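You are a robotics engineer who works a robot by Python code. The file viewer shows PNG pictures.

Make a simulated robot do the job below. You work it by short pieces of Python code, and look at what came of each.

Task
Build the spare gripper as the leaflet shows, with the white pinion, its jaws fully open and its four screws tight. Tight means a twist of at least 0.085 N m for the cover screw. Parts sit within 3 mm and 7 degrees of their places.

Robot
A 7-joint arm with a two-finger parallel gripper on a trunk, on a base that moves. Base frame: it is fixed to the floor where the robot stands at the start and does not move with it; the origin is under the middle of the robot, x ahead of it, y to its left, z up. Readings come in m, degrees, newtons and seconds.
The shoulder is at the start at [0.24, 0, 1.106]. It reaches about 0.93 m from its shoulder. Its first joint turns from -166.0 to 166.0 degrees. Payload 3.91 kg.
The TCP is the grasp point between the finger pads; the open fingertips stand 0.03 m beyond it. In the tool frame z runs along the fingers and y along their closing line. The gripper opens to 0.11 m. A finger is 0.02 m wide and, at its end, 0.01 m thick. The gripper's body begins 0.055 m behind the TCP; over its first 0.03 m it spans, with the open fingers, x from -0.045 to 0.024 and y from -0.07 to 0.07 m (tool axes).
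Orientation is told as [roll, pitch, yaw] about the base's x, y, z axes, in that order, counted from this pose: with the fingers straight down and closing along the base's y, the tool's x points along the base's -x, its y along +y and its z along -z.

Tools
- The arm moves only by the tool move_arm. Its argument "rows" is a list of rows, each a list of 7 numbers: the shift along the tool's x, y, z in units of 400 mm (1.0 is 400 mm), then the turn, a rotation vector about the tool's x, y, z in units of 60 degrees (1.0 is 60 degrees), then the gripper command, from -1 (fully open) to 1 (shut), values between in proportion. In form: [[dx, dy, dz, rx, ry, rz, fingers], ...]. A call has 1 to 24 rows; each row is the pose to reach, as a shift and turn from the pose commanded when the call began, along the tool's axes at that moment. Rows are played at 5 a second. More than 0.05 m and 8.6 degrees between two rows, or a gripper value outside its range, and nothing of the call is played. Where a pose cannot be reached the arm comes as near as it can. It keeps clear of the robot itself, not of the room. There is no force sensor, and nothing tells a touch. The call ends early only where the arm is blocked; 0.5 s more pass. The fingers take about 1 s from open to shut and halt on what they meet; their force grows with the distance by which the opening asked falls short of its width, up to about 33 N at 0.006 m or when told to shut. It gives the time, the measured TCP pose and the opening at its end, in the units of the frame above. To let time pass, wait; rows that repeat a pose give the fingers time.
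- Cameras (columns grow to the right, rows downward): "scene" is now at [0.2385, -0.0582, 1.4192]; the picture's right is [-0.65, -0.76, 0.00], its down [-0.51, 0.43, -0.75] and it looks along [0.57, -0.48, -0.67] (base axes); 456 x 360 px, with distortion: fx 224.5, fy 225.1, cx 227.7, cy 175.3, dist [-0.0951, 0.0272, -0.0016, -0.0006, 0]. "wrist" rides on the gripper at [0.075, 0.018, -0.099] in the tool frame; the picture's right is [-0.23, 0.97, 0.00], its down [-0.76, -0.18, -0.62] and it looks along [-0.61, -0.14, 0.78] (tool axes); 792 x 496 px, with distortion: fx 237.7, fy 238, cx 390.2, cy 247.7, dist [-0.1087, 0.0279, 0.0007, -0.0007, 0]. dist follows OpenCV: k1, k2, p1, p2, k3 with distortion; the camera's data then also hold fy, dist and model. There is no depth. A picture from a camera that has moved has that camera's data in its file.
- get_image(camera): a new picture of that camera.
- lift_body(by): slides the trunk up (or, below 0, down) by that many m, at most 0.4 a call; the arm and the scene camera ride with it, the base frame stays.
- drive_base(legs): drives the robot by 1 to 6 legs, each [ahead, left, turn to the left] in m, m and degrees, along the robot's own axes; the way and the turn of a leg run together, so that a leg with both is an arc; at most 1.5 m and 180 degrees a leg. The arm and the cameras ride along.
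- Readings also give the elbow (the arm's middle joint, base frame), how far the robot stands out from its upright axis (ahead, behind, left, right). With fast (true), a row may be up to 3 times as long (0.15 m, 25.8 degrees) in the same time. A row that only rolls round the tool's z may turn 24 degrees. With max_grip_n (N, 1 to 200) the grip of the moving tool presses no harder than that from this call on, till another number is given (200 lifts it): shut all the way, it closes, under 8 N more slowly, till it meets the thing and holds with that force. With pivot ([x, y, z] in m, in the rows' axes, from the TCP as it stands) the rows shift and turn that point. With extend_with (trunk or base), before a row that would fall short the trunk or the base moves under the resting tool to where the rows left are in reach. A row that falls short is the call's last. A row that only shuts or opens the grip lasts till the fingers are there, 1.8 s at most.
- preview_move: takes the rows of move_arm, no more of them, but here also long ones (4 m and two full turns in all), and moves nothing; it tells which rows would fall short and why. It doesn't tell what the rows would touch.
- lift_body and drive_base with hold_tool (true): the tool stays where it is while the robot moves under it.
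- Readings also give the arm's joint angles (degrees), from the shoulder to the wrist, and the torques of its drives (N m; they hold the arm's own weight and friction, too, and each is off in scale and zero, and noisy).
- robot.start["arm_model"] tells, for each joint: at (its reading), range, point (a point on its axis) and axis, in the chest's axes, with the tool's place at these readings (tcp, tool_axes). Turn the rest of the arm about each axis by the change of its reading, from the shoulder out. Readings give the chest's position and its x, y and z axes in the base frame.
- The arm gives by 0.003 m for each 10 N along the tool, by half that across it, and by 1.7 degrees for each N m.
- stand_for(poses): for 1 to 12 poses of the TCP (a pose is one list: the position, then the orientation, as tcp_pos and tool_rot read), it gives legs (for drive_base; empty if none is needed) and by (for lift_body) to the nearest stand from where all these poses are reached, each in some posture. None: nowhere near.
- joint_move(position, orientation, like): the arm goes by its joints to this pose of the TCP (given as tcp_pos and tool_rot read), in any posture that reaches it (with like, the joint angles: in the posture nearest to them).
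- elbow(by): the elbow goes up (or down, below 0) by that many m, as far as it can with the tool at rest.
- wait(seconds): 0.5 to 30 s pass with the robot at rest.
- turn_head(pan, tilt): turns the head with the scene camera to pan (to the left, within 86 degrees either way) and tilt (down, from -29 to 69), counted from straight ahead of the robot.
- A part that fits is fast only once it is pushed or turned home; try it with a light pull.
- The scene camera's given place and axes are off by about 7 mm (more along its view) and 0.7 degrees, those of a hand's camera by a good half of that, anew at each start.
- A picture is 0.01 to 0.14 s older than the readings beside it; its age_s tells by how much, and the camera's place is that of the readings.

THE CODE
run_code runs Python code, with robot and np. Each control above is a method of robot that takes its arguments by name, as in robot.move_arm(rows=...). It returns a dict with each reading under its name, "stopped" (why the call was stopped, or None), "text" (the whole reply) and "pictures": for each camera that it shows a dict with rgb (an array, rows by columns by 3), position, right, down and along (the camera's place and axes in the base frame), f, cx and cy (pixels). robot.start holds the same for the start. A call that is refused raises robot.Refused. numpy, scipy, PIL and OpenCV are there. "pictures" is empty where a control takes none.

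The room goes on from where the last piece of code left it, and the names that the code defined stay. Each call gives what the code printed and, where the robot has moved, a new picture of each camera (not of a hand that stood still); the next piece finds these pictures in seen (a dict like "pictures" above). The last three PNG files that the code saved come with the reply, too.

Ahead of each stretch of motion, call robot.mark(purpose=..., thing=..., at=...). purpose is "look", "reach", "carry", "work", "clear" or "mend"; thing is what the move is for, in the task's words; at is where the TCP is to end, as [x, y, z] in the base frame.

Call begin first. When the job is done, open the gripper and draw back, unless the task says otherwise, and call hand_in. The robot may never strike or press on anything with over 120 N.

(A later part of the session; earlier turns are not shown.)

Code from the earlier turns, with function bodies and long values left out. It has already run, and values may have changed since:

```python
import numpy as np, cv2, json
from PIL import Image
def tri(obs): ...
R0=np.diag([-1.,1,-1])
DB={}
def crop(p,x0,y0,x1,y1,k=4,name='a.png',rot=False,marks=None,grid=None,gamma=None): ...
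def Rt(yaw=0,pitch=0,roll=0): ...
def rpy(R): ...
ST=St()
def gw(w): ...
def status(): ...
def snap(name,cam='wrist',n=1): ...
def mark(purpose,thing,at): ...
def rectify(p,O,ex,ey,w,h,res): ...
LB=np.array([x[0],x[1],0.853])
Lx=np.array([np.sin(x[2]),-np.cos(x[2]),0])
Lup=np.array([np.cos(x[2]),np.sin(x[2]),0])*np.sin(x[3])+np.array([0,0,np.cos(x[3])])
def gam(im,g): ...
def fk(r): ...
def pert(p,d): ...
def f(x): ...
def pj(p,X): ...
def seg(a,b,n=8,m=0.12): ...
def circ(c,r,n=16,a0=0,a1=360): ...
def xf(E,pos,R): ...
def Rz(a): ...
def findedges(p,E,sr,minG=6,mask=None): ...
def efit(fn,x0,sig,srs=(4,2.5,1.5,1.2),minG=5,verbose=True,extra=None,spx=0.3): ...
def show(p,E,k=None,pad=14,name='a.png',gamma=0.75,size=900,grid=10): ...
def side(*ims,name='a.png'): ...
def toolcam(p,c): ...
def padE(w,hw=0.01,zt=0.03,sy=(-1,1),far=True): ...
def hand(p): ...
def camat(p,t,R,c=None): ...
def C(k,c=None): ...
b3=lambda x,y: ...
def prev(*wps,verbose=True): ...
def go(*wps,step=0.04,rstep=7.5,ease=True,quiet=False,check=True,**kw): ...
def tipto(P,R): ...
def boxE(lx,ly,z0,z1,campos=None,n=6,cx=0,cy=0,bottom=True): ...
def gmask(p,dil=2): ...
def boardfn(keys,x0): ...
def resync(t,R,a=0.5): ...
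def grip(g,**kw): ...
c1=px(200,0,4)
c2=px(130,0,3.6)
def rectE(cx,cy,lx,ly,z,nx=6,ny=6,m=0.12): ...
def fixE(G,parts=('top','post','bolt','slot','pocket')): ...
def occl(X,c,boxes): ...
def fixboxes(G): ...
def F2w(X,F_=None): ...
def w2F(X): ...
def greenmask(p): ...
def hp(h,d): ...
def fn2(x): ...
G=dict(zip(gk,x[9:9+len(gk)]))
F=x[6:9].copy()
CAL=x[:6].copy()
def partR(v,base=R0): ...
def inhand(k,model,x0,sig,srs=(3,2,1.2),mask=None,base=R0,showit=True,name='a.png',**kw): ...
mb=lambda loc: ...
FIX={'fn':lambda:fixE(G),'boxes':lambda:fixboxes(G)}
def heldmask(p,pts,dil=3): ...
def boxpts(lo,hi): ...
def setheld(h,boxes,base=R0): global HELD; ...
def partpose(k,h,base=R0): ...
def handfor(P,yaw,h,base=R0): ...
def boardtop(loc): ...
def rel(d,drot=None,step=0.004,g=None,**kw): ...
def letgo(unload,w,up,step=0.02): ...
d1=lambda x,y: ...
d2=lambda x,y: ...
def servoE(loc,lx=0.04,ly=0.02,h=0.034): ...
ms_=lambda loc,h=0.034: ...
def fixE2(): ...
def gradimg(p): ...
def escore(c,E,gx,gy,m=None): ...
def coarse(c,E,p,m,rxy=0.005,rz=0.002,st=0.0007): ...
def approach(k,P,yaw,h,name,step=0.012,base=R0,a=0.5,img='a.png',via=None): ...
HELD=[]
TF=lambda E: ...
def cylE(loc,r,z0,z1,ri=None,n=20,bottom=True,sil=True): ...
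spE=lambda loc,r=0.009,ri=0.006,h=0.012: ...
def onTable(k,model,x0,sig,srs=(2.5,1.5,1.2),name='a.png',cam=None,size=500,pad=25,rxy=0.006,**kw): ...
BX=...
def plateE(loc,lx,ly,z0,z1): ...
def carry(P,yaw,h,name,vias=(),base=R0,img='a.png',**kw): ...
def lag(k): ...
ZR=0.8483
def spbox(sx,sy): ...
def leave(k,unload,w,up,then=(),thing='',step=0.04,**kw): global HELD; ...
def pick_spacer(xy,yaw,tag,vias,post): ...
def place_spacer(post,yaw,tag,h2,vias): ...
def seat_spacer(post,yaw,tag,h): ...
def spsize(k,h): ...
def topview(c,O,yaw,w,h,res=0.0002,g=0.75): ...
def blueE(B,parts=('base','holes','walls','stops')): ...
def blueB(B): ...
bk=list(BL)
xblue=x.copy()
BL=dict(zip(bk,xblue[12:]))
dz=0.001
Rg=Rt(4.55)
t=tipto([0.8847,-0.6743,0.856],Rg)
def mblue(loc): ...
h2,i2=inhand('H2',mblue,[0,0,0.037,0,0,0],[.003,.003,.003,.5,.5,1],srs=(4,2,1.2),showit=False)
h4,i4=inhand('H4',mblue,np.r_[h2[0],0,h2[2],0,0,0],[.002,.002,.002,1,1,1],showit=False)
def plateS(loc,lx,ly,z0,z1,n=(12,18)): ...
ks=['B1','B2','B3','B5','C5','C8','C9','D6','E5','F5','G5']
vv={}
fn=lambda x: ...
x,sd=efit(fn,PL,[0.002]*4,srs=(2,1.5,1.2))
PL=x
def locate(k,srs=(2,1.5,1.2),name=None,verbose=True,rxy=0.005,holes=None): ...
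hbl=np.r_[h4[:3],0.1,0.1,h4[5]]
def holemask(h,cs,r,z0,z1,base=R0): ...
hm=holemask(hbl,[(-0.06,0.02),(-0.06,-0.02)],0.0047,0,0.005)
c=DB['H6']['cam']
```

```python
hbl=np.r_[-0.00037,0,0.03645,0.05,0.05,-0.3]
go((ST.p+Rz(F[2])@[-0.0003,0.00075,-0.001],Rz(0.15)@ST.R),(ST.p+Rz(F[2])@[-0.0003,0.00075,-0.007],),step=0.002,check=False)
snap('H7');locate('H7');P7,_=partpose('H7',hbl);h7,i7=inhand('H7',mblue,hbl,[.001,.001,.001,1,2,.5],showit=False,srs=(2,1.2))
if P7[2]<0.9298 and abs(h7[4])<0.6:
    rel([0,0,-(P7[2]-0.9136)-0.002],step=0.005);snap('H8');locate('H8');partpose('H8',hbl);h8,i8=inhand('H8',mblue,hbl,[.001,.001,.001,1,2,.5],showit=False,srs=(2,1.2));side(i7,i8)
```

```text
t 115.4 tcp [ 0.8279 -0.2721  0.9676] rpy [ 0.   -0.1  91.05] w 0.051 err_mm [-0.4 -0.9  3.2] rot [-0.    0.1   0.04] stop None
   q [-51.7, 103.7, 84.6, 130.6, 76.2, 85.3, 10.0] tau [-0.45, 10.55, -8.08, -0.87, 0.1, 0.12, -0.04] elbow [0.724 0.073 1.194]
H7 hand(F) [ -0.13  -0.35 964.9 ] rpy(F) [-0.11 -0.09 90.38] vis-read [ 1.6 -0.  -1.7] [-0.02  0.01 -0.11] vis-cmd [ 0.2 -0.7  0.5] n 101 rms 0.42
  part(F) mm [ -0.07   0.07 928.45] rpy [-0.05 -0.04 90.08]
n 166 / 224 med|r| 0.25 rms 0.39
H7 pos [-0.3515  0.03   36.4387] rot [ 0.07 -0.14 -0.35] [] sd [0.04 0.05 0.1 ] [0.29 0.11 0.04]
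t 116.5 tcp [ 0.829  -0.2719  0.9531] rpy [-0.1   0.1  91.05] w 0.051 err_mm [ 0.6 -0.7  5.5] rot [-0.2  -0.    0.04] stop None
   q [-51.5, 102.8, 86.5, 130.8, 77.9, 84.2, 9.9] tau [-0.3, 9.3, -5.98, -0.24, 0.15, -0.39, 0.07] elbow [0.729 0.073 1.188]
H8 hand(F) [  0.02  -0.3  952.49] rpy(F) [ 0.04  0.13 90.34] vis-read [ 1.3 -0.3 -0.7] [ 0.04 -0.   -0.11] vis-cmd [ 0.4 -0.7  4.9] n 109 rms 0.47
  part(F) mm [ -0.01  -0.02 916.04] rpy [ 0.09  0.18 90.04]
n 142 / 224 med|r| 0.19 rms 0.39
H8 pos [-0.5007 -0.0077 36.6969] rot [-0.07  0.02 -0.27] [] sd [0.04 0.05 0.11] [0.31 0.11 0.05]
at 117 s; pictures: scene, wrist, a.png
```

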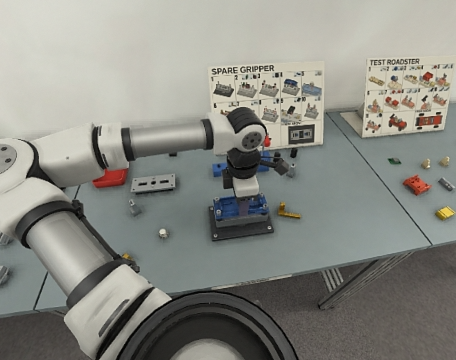

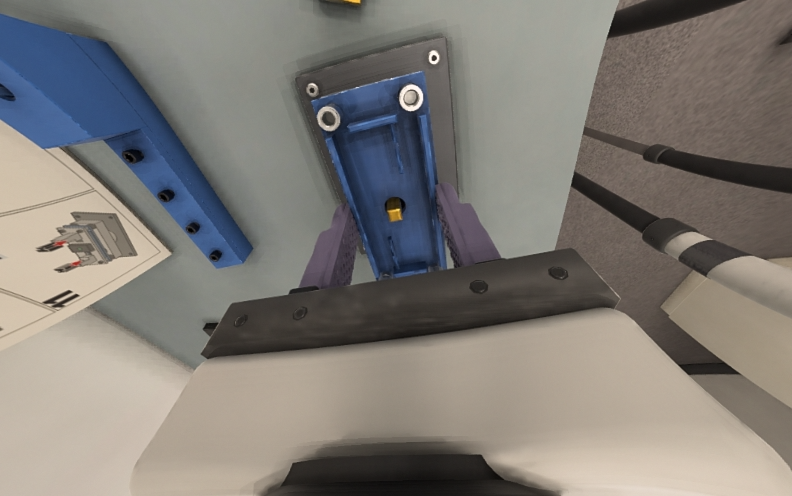

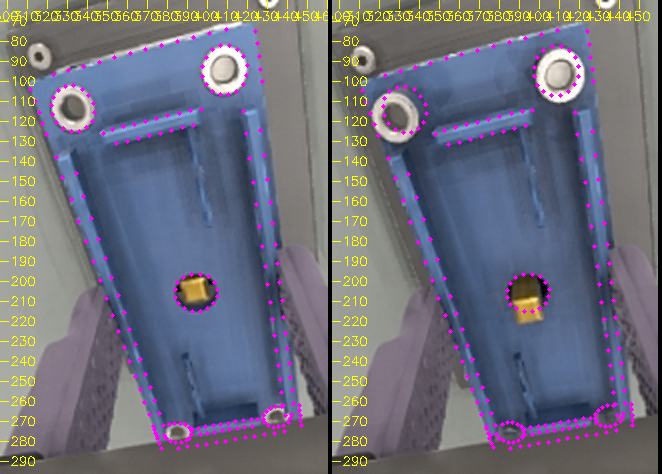

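```python
leave('H8',0.004,0.064,0.04,thing='blue guide plate');status();snap('H9')
def blueF(z): return xf(blueE(BL),[0,0,z],Rz(90))
def blueBF(z):
    out=[([-.029,-.069,z],[.029,.069,z+0.0047])]
    for lo,hi in blueB(BL): out.append(([lo[1],lo[0],lo[2]+z],[hi[1],hi[0],hi[2]+z]))
    return out
ZB=0.9155
FIX['fn']=lambda loc:np.vstack([fixE(G,('post','bolt')),fixE(G,('bolt',)),plateS(loc,*PL)]);FIX['boxes']=lambda:fixboxes(G)+BX+blueBF(ZB)
locate('H9');c=DB['H9']['cam'];loc=w2F(c['position']);v=~occl(blueF(ZB)[:,:3],loc,FIX['boxes']())
fn=lambda x:[(c,TF(xf(blueF(0)[v],x[:3],partR(x[3:6],np.eye(3)))),gmask(DB['H9']))]
x,sd=efit(fn,[0,0,ZB,0,0,0],[.0005,.0005,.002,.5,.5,.5],srs=(2,1.5,1.2));print('plate',x[:3]*1e3,x[3:],sd)
a=show(*fn(x)[0][:2],name=None,size=700)
c=DB['F6']['cam'];loc=w2F(c['position'])
def spF(sx,sy,h,r):
    E=xf(cylE(loc-[sx*.02,sy*.06,0],r,G['zh'],G['zh']+h,None),[sx*.02,sy*.06,0],np.eye(3));return E
v=~occl(spF(1,-1,0.0135,0.009)[:,:3],loc,[([.0145,-.0655,.9],[.0255,-.0545,.933])])
fn=lambda x:[(c,TF(spF(1,-1,*x)[v]))]
x,sd=efit(fn,[0.0135,0.009],[.002,.0003],srs=(2,1.5,1.2));print('spacer',x*1e3,sd*1e3);side(a,show(*fn(x)[0][:2],name=None,size=600,gamma=0.6))
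```

```text
t 118.9 tcp [ 0.828  -0.2717  0.9933] rpy [-0.    0.2  91.05] w 0.0641 err_mm [-0.4 -0.4  1.7] rot [-0.3   0.09  0.04] stop None
   q [-52.2, 105.2, 80.8, 129.4, 72.3, 87.1, 10.9] tau [0.35, 11.38, -7.98, -1.53, 0.19, 0.01, 0.02] elbow [0.722 0.077 1.204]
H9 hand(F) [ -0.1   -0.68 992.31] rpy(F) [ 0.16  0.12 90.4 ] vis-read [ 1.7 -0.2 -0.6] [ 0.03  0.09 -0.07] vis-cmd [ 0.3 -1.   0.7] n 257 rms 0.37
n 171 / 182 med|r| 0.24 rms 0.48
plate [ -0.0395  -0.214  915.7424] [-0.105   0.0212  0.181 ] [0.0001 0.0001 0.0002 0.1388 0.2801 0.048 ]
n 29 / 31 med|r| 0.43 rms 0.47
spacer [13.6834  8.7958] [0.1565 0.0472]
at 119 s; pictures: scene, wrist, a.png
```

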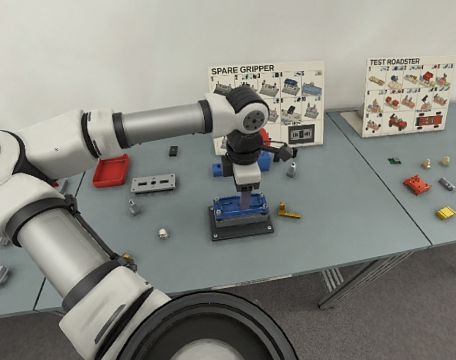

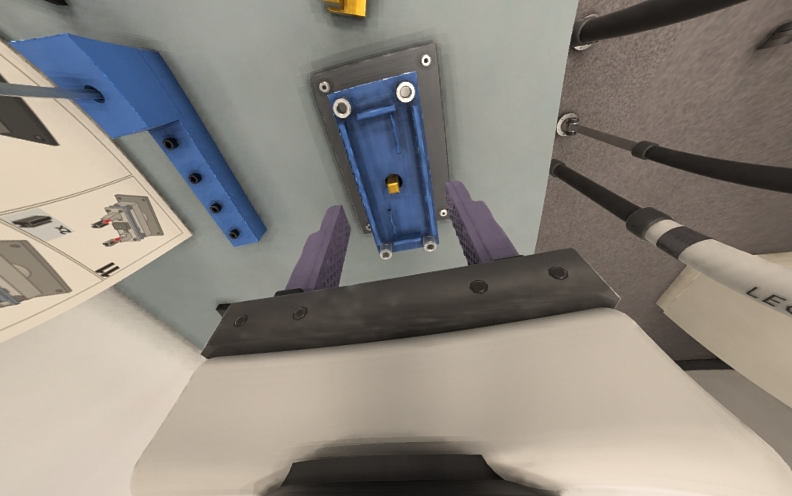

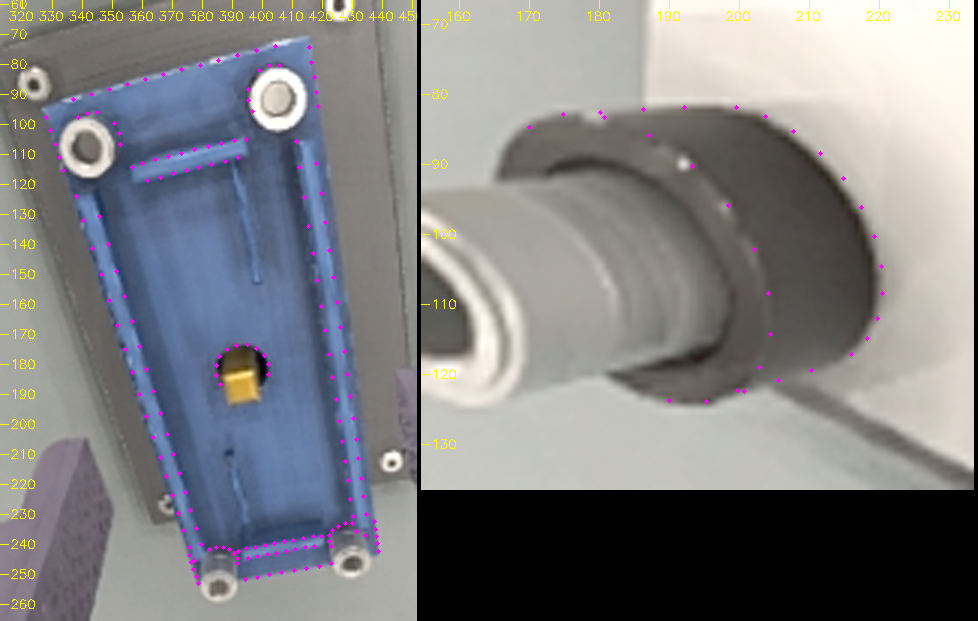

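```python
ZB=0.9157;ZF=0.9207
obs=[]
ims=[]
for k in('B1','B2','B3','B5','F6','F4'):
    c=DB[k]['cam'];uv=pj(c,[0.811,-0.059,0.858])[0];ims.append(crop(c,uv[0]-30,uv[1]-27,uv[0]+30,uv[1]+27,9,None,gamma=1.3))
Image.fromarray(np.vstack([np.hstack(ims[:3]),np.hstack(ims[3:])])).save('a.png')
side(crop(DB['W1'],480,95,512,128,18,None),gam(rectify(DB['L3'],LB+Lup*0.264+Lx*(0.009+0.0791*4),Lx,-Lup,0.0791,0.0857,0.0001),0.8),name='b.png')
```

```text
at 119 s; pictures: a.png, b.png
```

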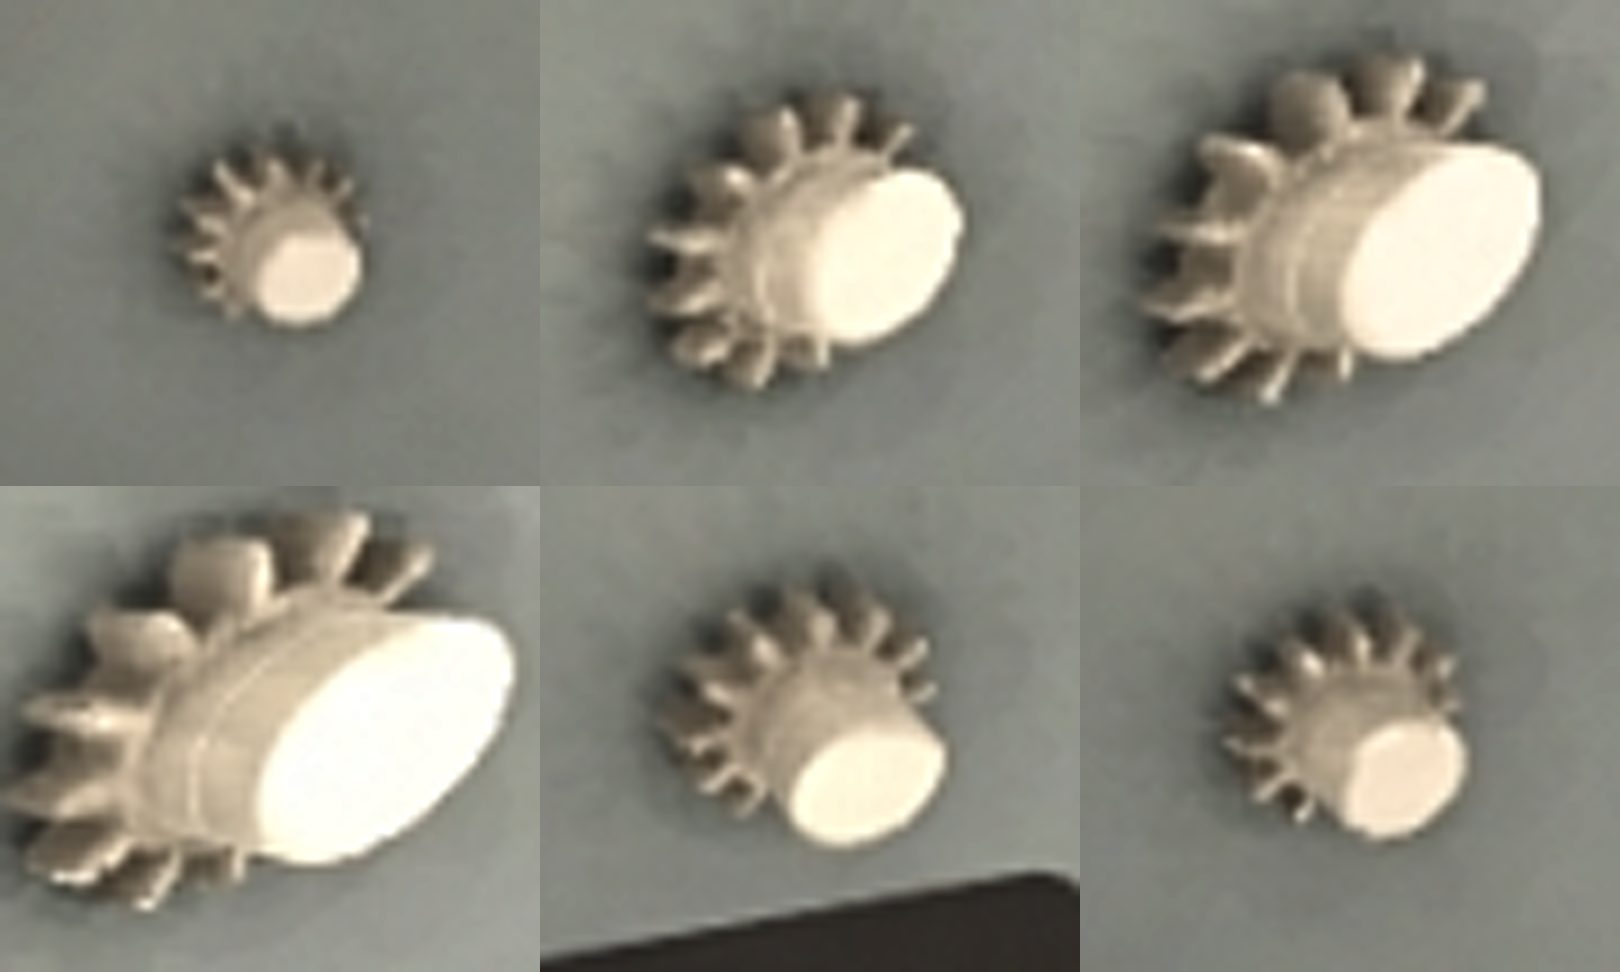

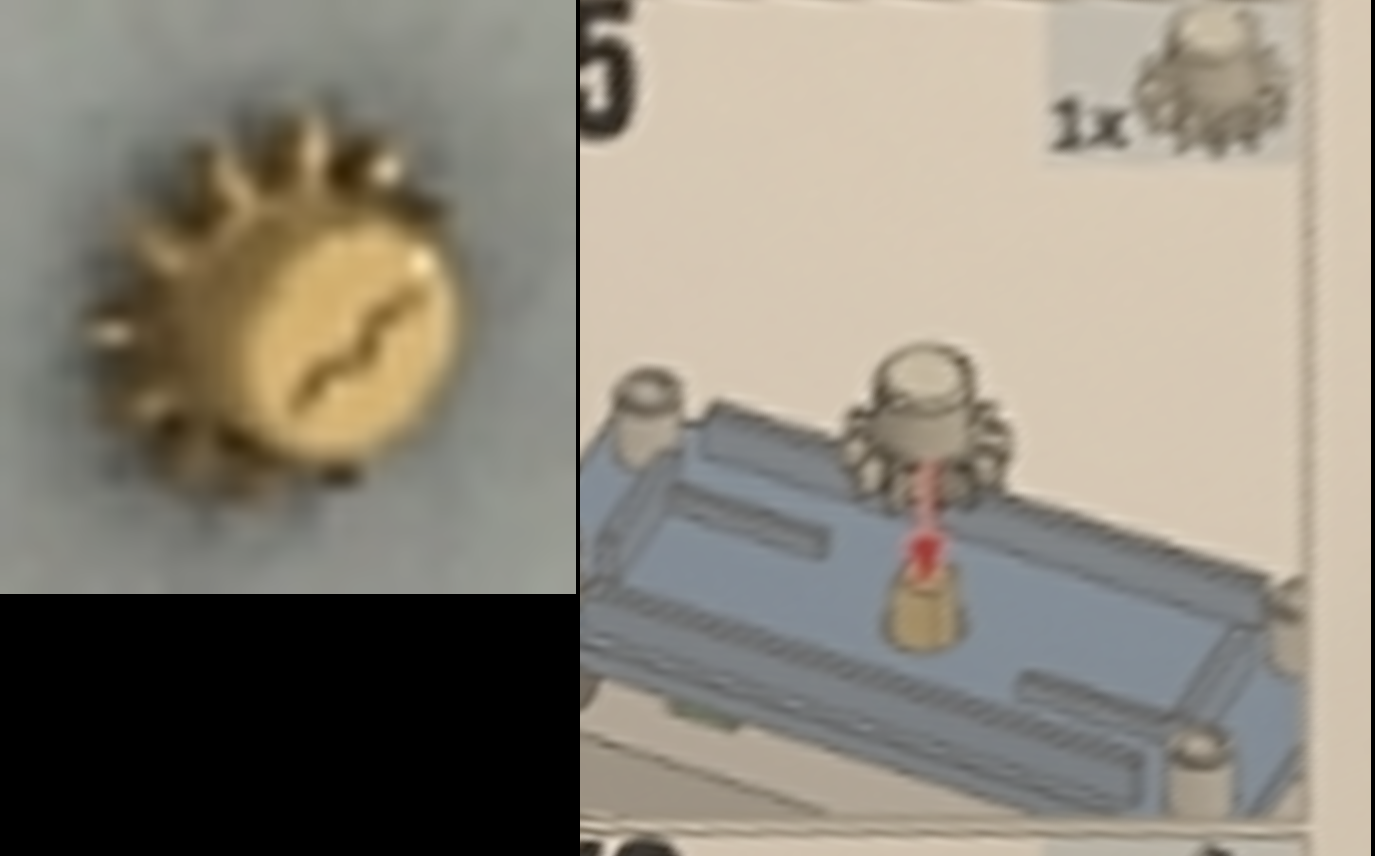

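```python
X,_=tri([(DB['B1']['cam'],(508.2,198.6)),(DB['B2']['cam'],(579.2,101.0)),(DB['F6']['cam'],(550.2,237.3))]);print(X,_)
resync(*DB['H9']['loc'])
Rg=Rt(30);t=tipto([X[0],X[1],0.888],Rg);mark('reach','white pinion',t-[0,0,0.029])
go(([0.82,-0.16,0.99],Rt(60),gw(0.045)),(t+[0,-0.005,0.03],Rg,gw(0.036)),(t,));p=snap('I1')
side(crop(p,360,140,430,215,10,None,grid=10),topview(C('I1'),[X[0],X[1],ZR+0.008],0,0.045,0.045,0.00006,1.0))
```

```text
[ 0.8104 -0.0557  0.8629] [array([-0.1,  0. ]), array([0.3, 0.9]), array([ 0.5, -0.9])]
t 121.4 tcp [ 0.8095 -0.0556  0.9198] rpy [ 0.1  -0.1  30.15] w 0.0359 err_mm [-1.   0.1  1.8] rot [ 0.14 -0.04  0.15] stop None
   q [-86.9, 86.6, 86.6, 133.4, 90.2, 94.9, 103.6] tau [-0.41, 11.33, -8.72, 0.53, 0.11, 0.04, 0.06] elbow [0.536 0.182 1.095]
at 121 s; pictures: scene, wrist, a.png
```

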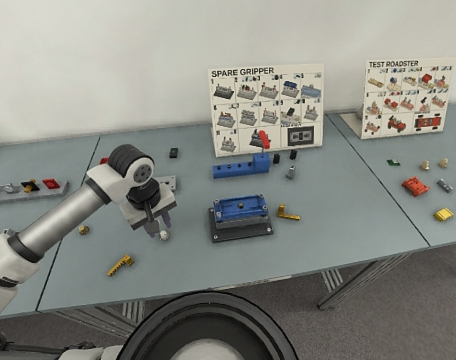

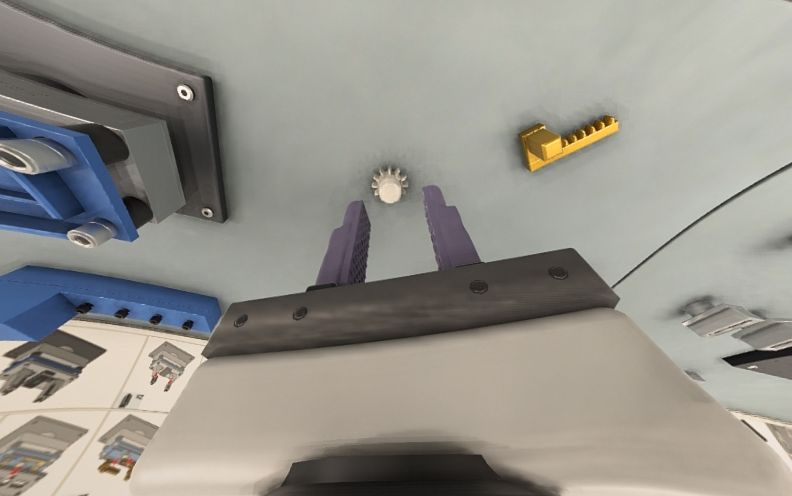

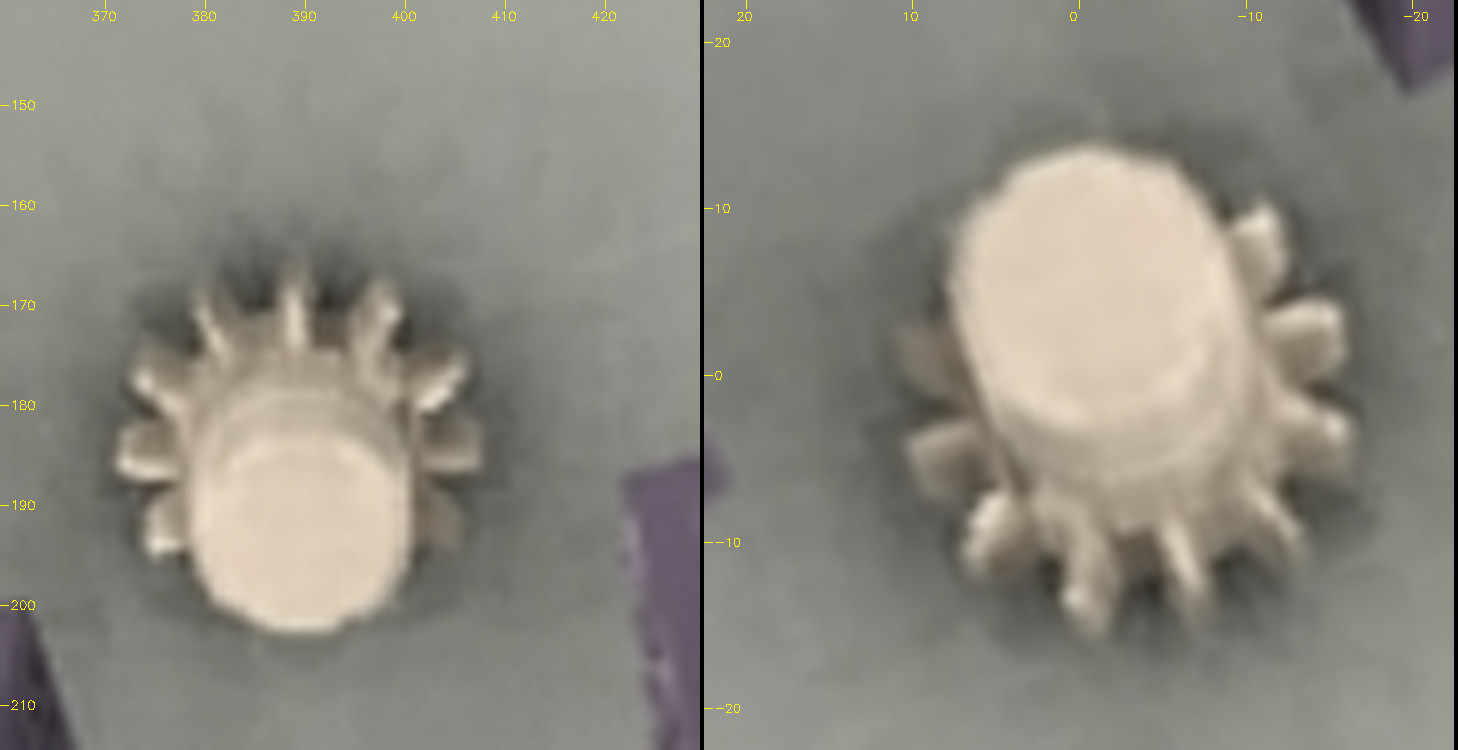

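```python
ks=['B1','B2','B3','B5','F4','F6']
fn=lambda x:[(DB[k]['cam'],circ(x[:3],x[3],24)) for k in ks]
x,sd=efit(fn,[0.8085,-0.0575,0.868,0.0082],[.003,.003,.003,.001],srs=(5,3,1.5,1.2));print(x*1e3,sd*1e3);pin=x
fn2=lambda x:[(C('I1'),circ(x[:3],x[3],20,-70,130))]
x2,sd=efit(fn2,np.r_[pin[:2],pin[2]+0.0006,pin[3]],[.003,.003,0,.0003],srs=(5,3,1.5,1.2));print(x2*1e3,sd*1e3)
def polar(c,O,r,n=360):
    a=np.radians(np.arange(n)*360/n);uv=pj(c,np.array(O)+r*np.c_[np.cos(a),np.sin(a),0*a])
    return cv2.remap(c['rgb'].astype(np.float32).mean(2),uv[:,:1].astype(np.float32),uv[:,1:].astype(np.float32),cv2.INTER_CUBIC)[:,0]
def phase(c,O,r=(0.0105,0.0115,0.0125),hw=100,N=12):
    a0=np.degrees(np.arctan2(*(c['position']-O)[1::-1]));a=np.arange(360);w=np.clip((hw-np.abs((a-a0+180)%360-180))/30,0,1)
    v=np.mean([polar(c,O,r_) for r_ in r],0);v=v-(v*w).sum()/w.sum();z=(v*w*np.exp(1j*np.radians(a)*N)).sum()/w.sum()
    return round(float(np.degrees(np.angle(z))/N%(360/N)),1),round(float(abs(z)),1)
for dz in(0.004,0.006,0.007,0.008,0.009,0.010): print(dz,[phase(DB[k]['cam'],np.r_[pin[:2],0.8478+dz]) for k in ks],phase(C('I1'),np.r_[x2[:2],0.8484+dz]))
side(*[topview(DB[k]['cam'],np.r_[pin[:2],0.8478+0.008],0,0.04,0.04,0.00008,1.2) for k in('B5','F6')],topview(C('I1'),np.r_[x2[:2],0.8484+0.008],0,0.04,0.04,0.00008,1.2))
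```

```text
n 140 / 144 med|r| 0.19 rms 0.35
[810.8479 -57.8674 866.076    7.9415] [0.0771 0.2513 0.2823 0.0339]
n 20 / 20 med|r| 0.09 rms 0.17
[810.7938 -58.0081 866.676    7.9453] [0.1372 0.0967 0.     0.0955]
0.004 [(19.7, 9.2), (19.2, 16.0), (18.5, 11.6), (19.5, 15.4), (15.2, 7.0), (16.6, 6.0)] (18.4, 16.8)
0.006 [(18.9, 16.6), (19.2, 22.1), (18.8, 22.7), (19.5, 25.5), (17.2, 17.9), (17.8, 20.8)] (18.7, 18.4)
0.007 [(18.6, 16.1), (19.3, 17.6), (19.0, 19.9), (20.0, 15.7), (17.3, 17.8), (17.5, 16.3)] (18.9, 17.1)
0.008 [(18.1, 11.8), (19.5, 8.2), (19.3, 9.5), (26.2, 2.3), (17.0, 11.1), (15.9, 2.9)] (19.2, 14.4)
0.009 [(17.0, 5.5), (3.1, 1.6), (3.0, 2.6), (3.5, 9.3), (12.6, 1.9), (2.9, 8.2)] (19.7, 10.4)
0.01 [(8.6, 2.0), (4.5, 7.4), (3.9, 9.0), (4.1, 7.8), (3.2, 6.0), (2.4, 7.0)] (21.0, 5.7)
at 121 s; pictures: a.png
```

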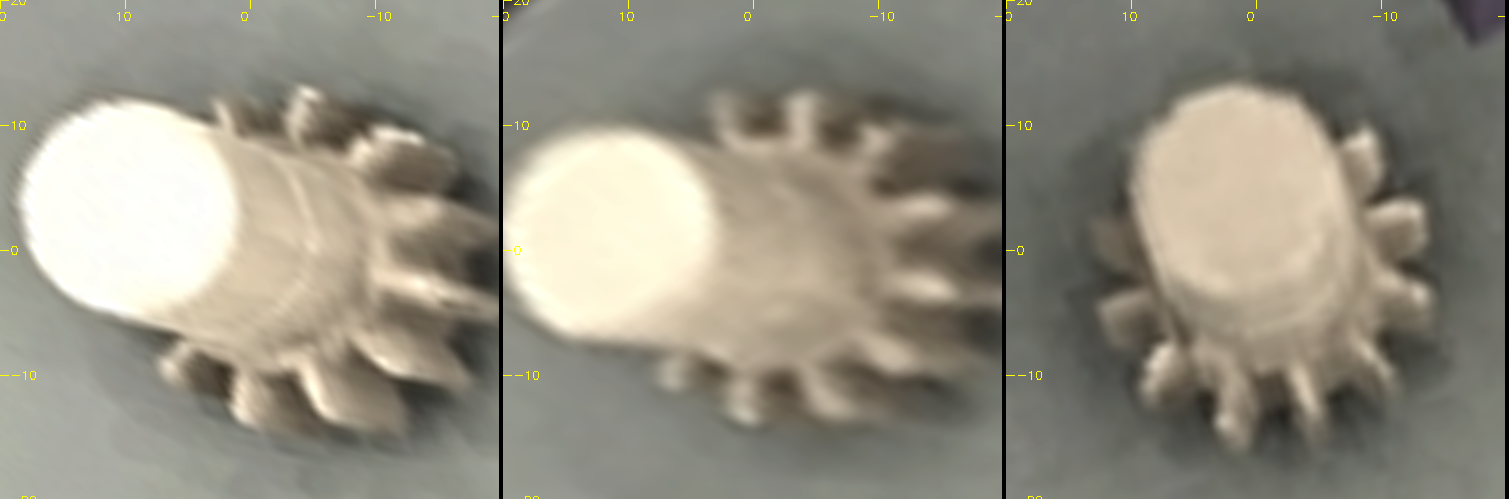

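```python
resync(*hand(DB['I1']),a=0.3)
Rg=Rt(19);t=tipto([0.8108,-0.058,ZR+0.0092],Rg)
go((t+[0,0,0.013],Rg),(t,Rg,gw(0.027)),step=0.011);snap('I2');z0=hand(DB['I2'])[0][2]-ZR;print(z0)
mpin=lambda loc,r=0.00795:np.vstack([circ([0,0,0.0183],r,24,-100,100)]+[cylE(loc,r,0.011,0.0183,None,n=2,bottom=False)[2:]])
h2,i2=inhand('I2',mpin,[0,0,z0,0,0,0,0.00795],[.002,.002,0,0,0,0,.0003],srs=(4,2,1.2),showit=False)
assert abs(h2[1])<0.003 and abs(h2[0])<0.003
grip(1);snap('I3')
mark('carry','white pinion',F2w([0,0,0.96]))
go((t+[0,-0.003,0.05],),step=0.025);snap('I4')
side(i2,*[crop(DB[k],365,170,425,240,10,None,grid=10,gamma=1.2) for k in('I2','I4')])
```

```text
t 122.6 tcp [ 0.8123 -0.0578  0.8883] rpy [ 0.1  -0.1  19.35] w 0.0267 err_mm [1.5 0.2 0.8] rot [ 0.13 -0.06  0.35] stop None
   q [-86.7, 84.9, 91.4, 133.1, 94.8, 92.5, 114.4] tau [-0.14, 11.07, -8.31, 0.87, 0.18, 0.03, -0.07] elbow [0.537 0.176 1.08 ]
0.039527648834014606
n 29 / 30 med|r| 0.09 rms 0.28
I2 pos [ 0.0823 -0.5997 39.5276] rot [0. 0. 0.] [0.0081] sd [0.09 0.06 0.  ] [0. 0. 0.]
grip 0.0146 None t 123.4
t 124.7 tcp [ 0.8107 -0.0618  0.9382] rpy [ 0.1   0.   18.85] w 0.0146 err_mm [-0.1 -0.8  0.7] rot [ 0.09  0.03 -0.15] stop None
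   q [-85.9, 88.6, 84.0, 133.4, 87.0, 95.4, 113.7] tau [-0.44, 11.54, -8.38, 0.35, 0.09, 0.09, 0.09] elbow [0.544 0.18  1.109]
at 125 s; pictures: scene, wrist, a.png
```

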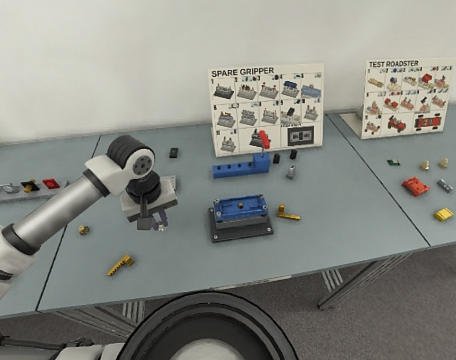

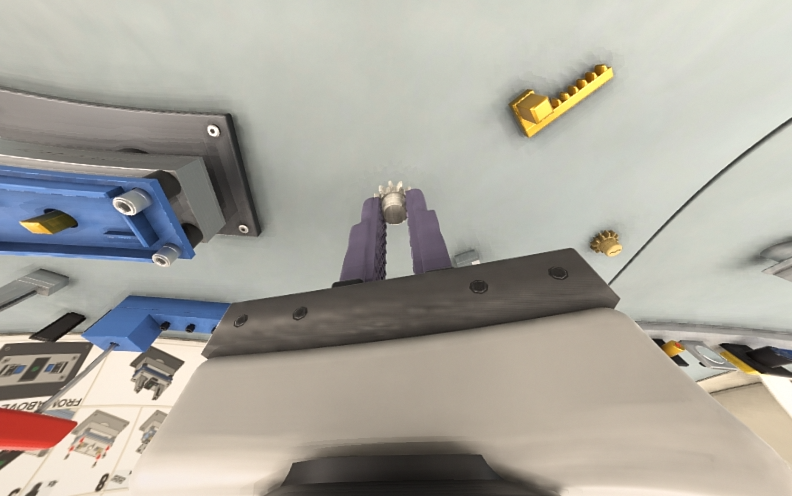

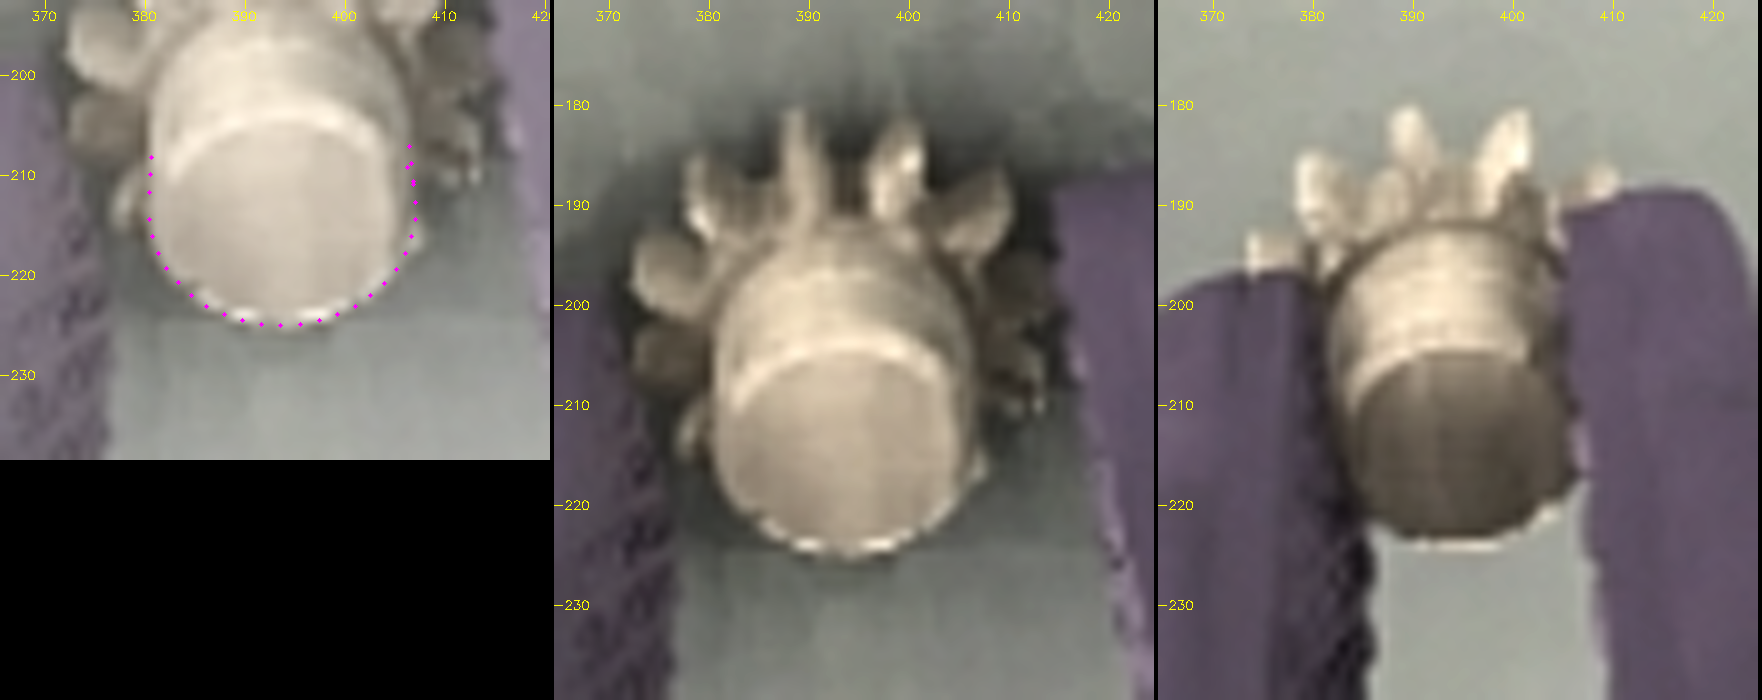

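```python
FIX['fn']=lambda loc:np.vstack([fixE(G,('post','bolt')),fixE(G,('bolt',)),plateS(loc,*PL),xf(blueE(BL,('base',)),[0,-0.0001,ZB],Rz(90))])
HELD=[];t_,R_=locate('I2');print('pinion from the located hand',R_.T@(np.r_[pin[:2],pin[2]-0.0183]-t_)*1e3)
for k in('I2','I3','I4'): inhand(k,mpin,[0,0,0.0395,0,0,0,0.0080],[.002,.002,0.002,0,0,0,0],srs=(2,1.2),showit=False,verbose=False)
h4,_=inhand('I4',mpin,[0,0,0.0393,0,0,0,0.0080],[.002,.002,0,0,0,0,0.0002],srs=(2,1.2),showit=False)
hpn=np.r_[h4[0],0,0.0393,0,0,0];setheld(hpn,[([-.014,-.014,0],[.014,.014,.008]),([-.008,-.008,0],[.008,.008,.018])])
resync(*hand(DB['I4']),a=0.3)
carry([0,0,0.932+0.009],0,hpn,'I5',vias=[([0.815,-0.13,0.99],Rt(12)),([0.828,-0.255,0.992],)])
```

```text
I2 hand(F) [-14.42 213.2  886.42] rpy(F) [ 0.43 -0.   18.83] vis-read [ 0.6 -1.1 -1.4] [0.24 0.16 0.04] vis-cmd [ 1.3 -0.5 -1.1] n 115 rms 0.46
pinion from the located hand [ 1.0029  0.7766 38.6501]
I2 pos [ 0.6738 -0.5068 38.4539] rot [0. 0. 0.] [0.008] sd [0.49 0.1  0.75] [0. 0. 0.]
I3 pos [ 0.2511 -0.1056 39.1359] rot [0. 0. 0.] [0.008] sd [1.06 0.23 1.64] [0. 0. 0.]
I4 pos [ 0.8503 -0.1528 39.6497] rot [0. 0. 0.] [0.008] sd [1.06 0.27 1.67] [0. 0. 0.]
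n 11 / 30 med|r| 0.16 rms 0.25
I4 pos [ 1.1194 -0.1182 39.3   ] rot [0. 0. 0.] [0.008] sd [0.23 0.21 0.  ] [0. 0. 0.]
I5 hand(F) [  1.8    2.62 980.35] rpy(F) [ 0.17 -0.27 -0.1 ] vis-read [-1.1  0.3 -1.7] [ 0.01 -0.02 -0.01] vis-cmd [0.7 2.6 0. ] n 207 rms 0.33
  part(F) mm [  0.87   2.74 941.04] rpy [ 0.17 -0.27 -0.1 ]
at 126 s; pictures: scene, wrist, a.png
```

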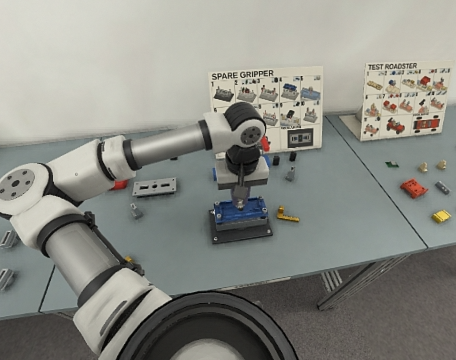

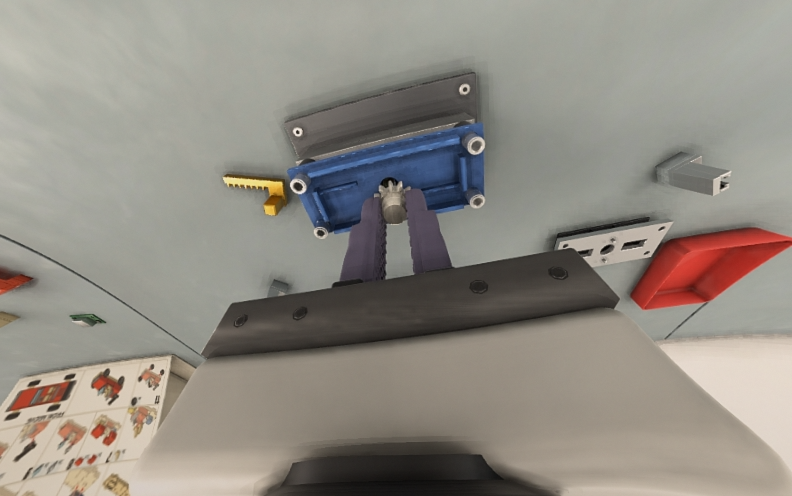

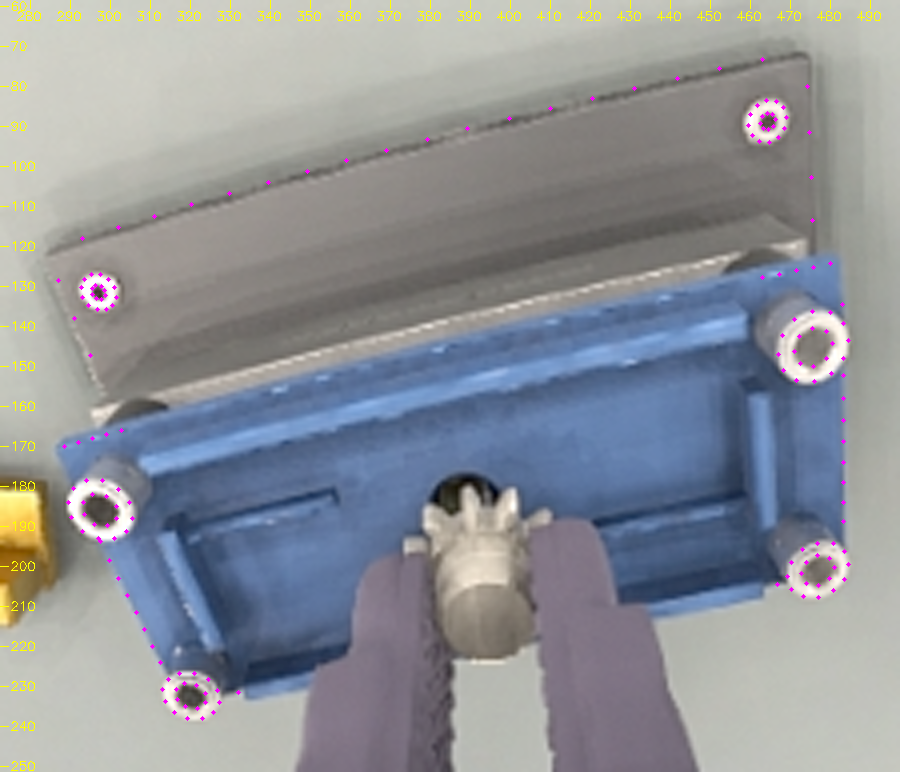

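```python
hpn=np.r_[0.0005,0,0.0388,0,0,0]
mark('work','white pinion',F2w([0,0,0.96]))
approach('I5',[0,0,0.932+0.0015],0,hpn,'I6',step=0.005,img=None)
approach('I6',[0,0,0.932-0.003],0,hpn,'I7',step=0.002,img=None,via=0.003)
side(*[crop(DB[k],365,165,425,235,9,None,grid=10) for k in('I6','I7')])
```

```text
I6 hand(F) [  0.1   -0.54 971.48] rpy(F) [ 0.15 -0.31 -0.05] vis-read [-1.2  0.7 -1.1] [ 0.03 -0.05  0.06] vis-cmd [-0.4 -0.5 -0.8] n 203 rms 0.29
   tau [-0.09, 11.07, -8.54, -0.29, 0.22, -0.04, 0.04] w 0.0146
  part(F) mm [ -0.18  -0.44 932.67] rpy [ 0.15 -0.31 -0.05]
I7 hand(F) [  0.43  -0.22 967.14] rpy(F) [-0.17  0.01  0.23] vis-read [-0.7  0.5 -1.7] [ 0.04 -0.02  0.02] vis-cmd [-0.1 -0.2 -0.7] n 213 rms 0.32
   tau [-0.33, 10.91, -8.64, -0.35, 0.18, -0.05, 0.08] w 0.0146
  part(F) mm [ -0.07  -0.34 928.34] rpy [-0.17  0.01  0.23]
at 128 s; pictures: scene, wrist, a.png
```

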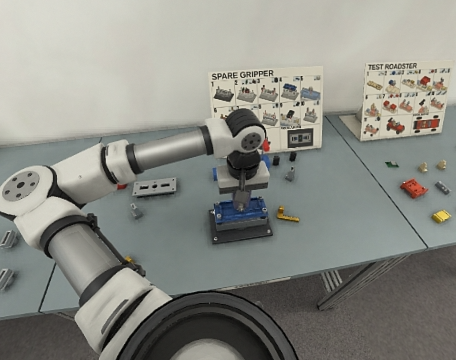

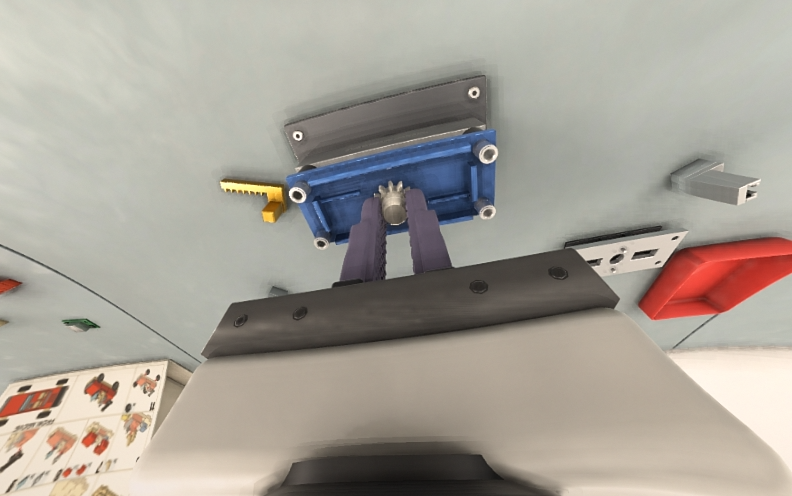

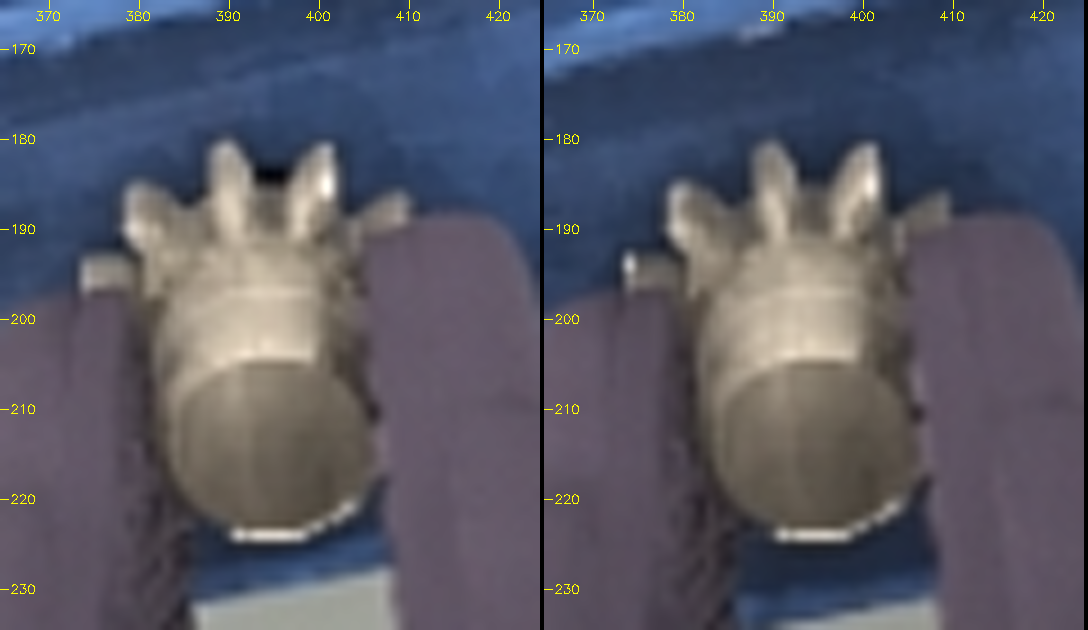

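```python
rel([0,0,-0.004],step=0.002);snap('I8');locate('I8');P,_=partpose('I8',hpn)
if P[2]<0.9255:
    rel([0,0,-(P[2]-ZF)-0.0028],step=0.002);snap('I9');locate('I9');partpose('I9',hpn)
    side(*[crop(DB[k],365,165,425,235,9,None,grid=10) for k in('I8','I9')])
```

```text
t 129.2 tcp [ 0.8297 -0.2716  0.9657] rpy [-0.2   0.1   0.75] w 0.0146 err_mm [ 0.5 -0.   1.9] rot [-0.2   0.1   0.18] stop None
   q [-50.3, 92.5, 82.9, 130.6, 83.4, 93.6, 98.6] tau [0.33, 11.3, -8.54, -0.64, 0.23, -0.08, 0.06] elbow [0.737 0.078 1.142]
I8 hand(F) [  1.93  -0.26 964.07] rpy(F) [-0.2   0.08  0.22] vis-read [-0.1  0.3 -1. ] [-0.02  0.    0.02] vis-cmd [ 1.4 -0.2  0.3] n 208 rms 0.31
  part(F) mm [  1.37  -0.4  925.27] rpy [-0.2   0.08  0.22]
t 130.4 tcp [ 0.8292 -0.2736  0.9623] rpy [-0.1   0.    0.75] w 0.0146 err_mm [ 0.  -2.1  5.9] rot [-0.1  -0.    0.18] stop None
   q [-50.3, 92.2, 83.5, 130.7, 84.0, 93.3, 98.5] tau [0.38, 9.89, -5.0, -0.5, 0.55, -0.19, 0.13] elbow [0.737 0.075 1.142]
I9 hand(F) [  1.14  -0.37 960.57] rpy(F) [-0.09 -0.04  0.21] vis-read [ 0.3  1.  -0.8] [ 0.02 -0.07 -0.01] vis-cmd [ 0.6 -0.4  4.1] n 206 rms 0.32
  part(F) mm [  0.66  -0.43 921.77] rpy [-0.09 -0.04  0.21]
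at 130 s; pictures: scene, wrist, a.png
```

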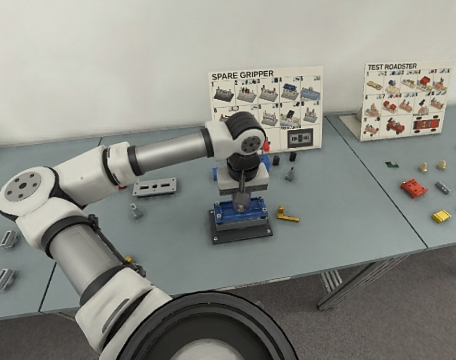

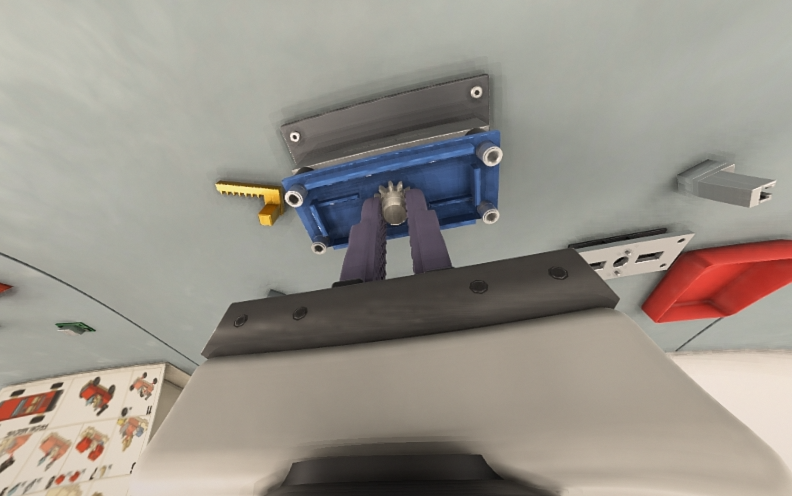

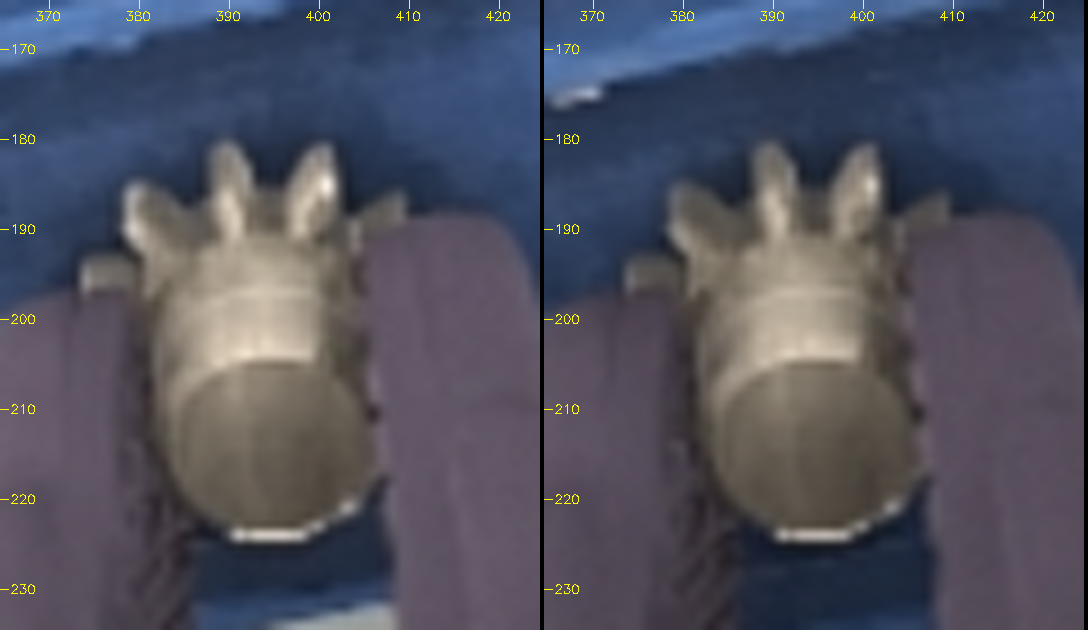

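```python
leave('I9',0.0035,0.024,0.03,thing='white pinion');snap('I10')
PB=[([-.014,-.014,ZF],[.014,.014,ZF+.007]),([-.008,-.008,ZF],[.008,.008,ZF+.019])]
FIX['boxes']=lambda:fixboxes(G)+BX+blueBF(ZB)+PB
locate('I10');c=DB['I10']['cam']
fn=lambda x:[(c,TF(circ(x[:3],x[3],24,-110,110)))]
x,sd=efit(fn,[0,0,0.9395,0.0080],[.0003,.0005,.002,.0001],srs=(2,1.5,1.2));print(x*1e3,sd*1e3)
print([phase(c,F2w([0,0,ZF+dz])) for dz in(0.005,0.006,0.007)],'F yaw',F[2])
side(topview(c,F2w([0,0,ZF+0.0065]),F[2]+90,0.07,0.15,0.00015,0.9),show(*fn(x)[0],name=None,size=500,pad=20))
X,_=tri([(DB['B1']['cam'],c1(131,243)),(DB['B2']['cam'],c2(457,768))]);print('rack2 post top',X,_)
Image.fromarray(np.hstack([topview(DB[k]['cam'],[0.83,-0.42,0.8478+0.007],-110,0.06,0.11,0.00011,1.1) for k in('B1','D6','D8')])).save('b.png')
```

```text
I10 hand(F) [  2.2   -0.34 988.45] rpy(F) [-0.08  0.08  0.23] vis-read [-0.6  0.6 -1.5] [-0.01  0.01 -0.02] vis-cmd [ 1.7 -0.3 -1.5] n 209 rms 0.31
n 23 / 24 med|r| 0.1 rms 0.25
[  0.0642   0.0007 940.6843   7.994 ] [0.2758 0.0833 0.6082 0.0623]
[(0.5, 21.8), (0.5, 25.5), (0.5, 27.5)] F yaw 0.5708782141676215
rack2 post top [ 0.8457 -0.4003  0.8742] [array([0.1, 0.2]), array([-0.1, -0.1])]
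at 133 s; pictures: scene, wrist, a.png, b.png
```

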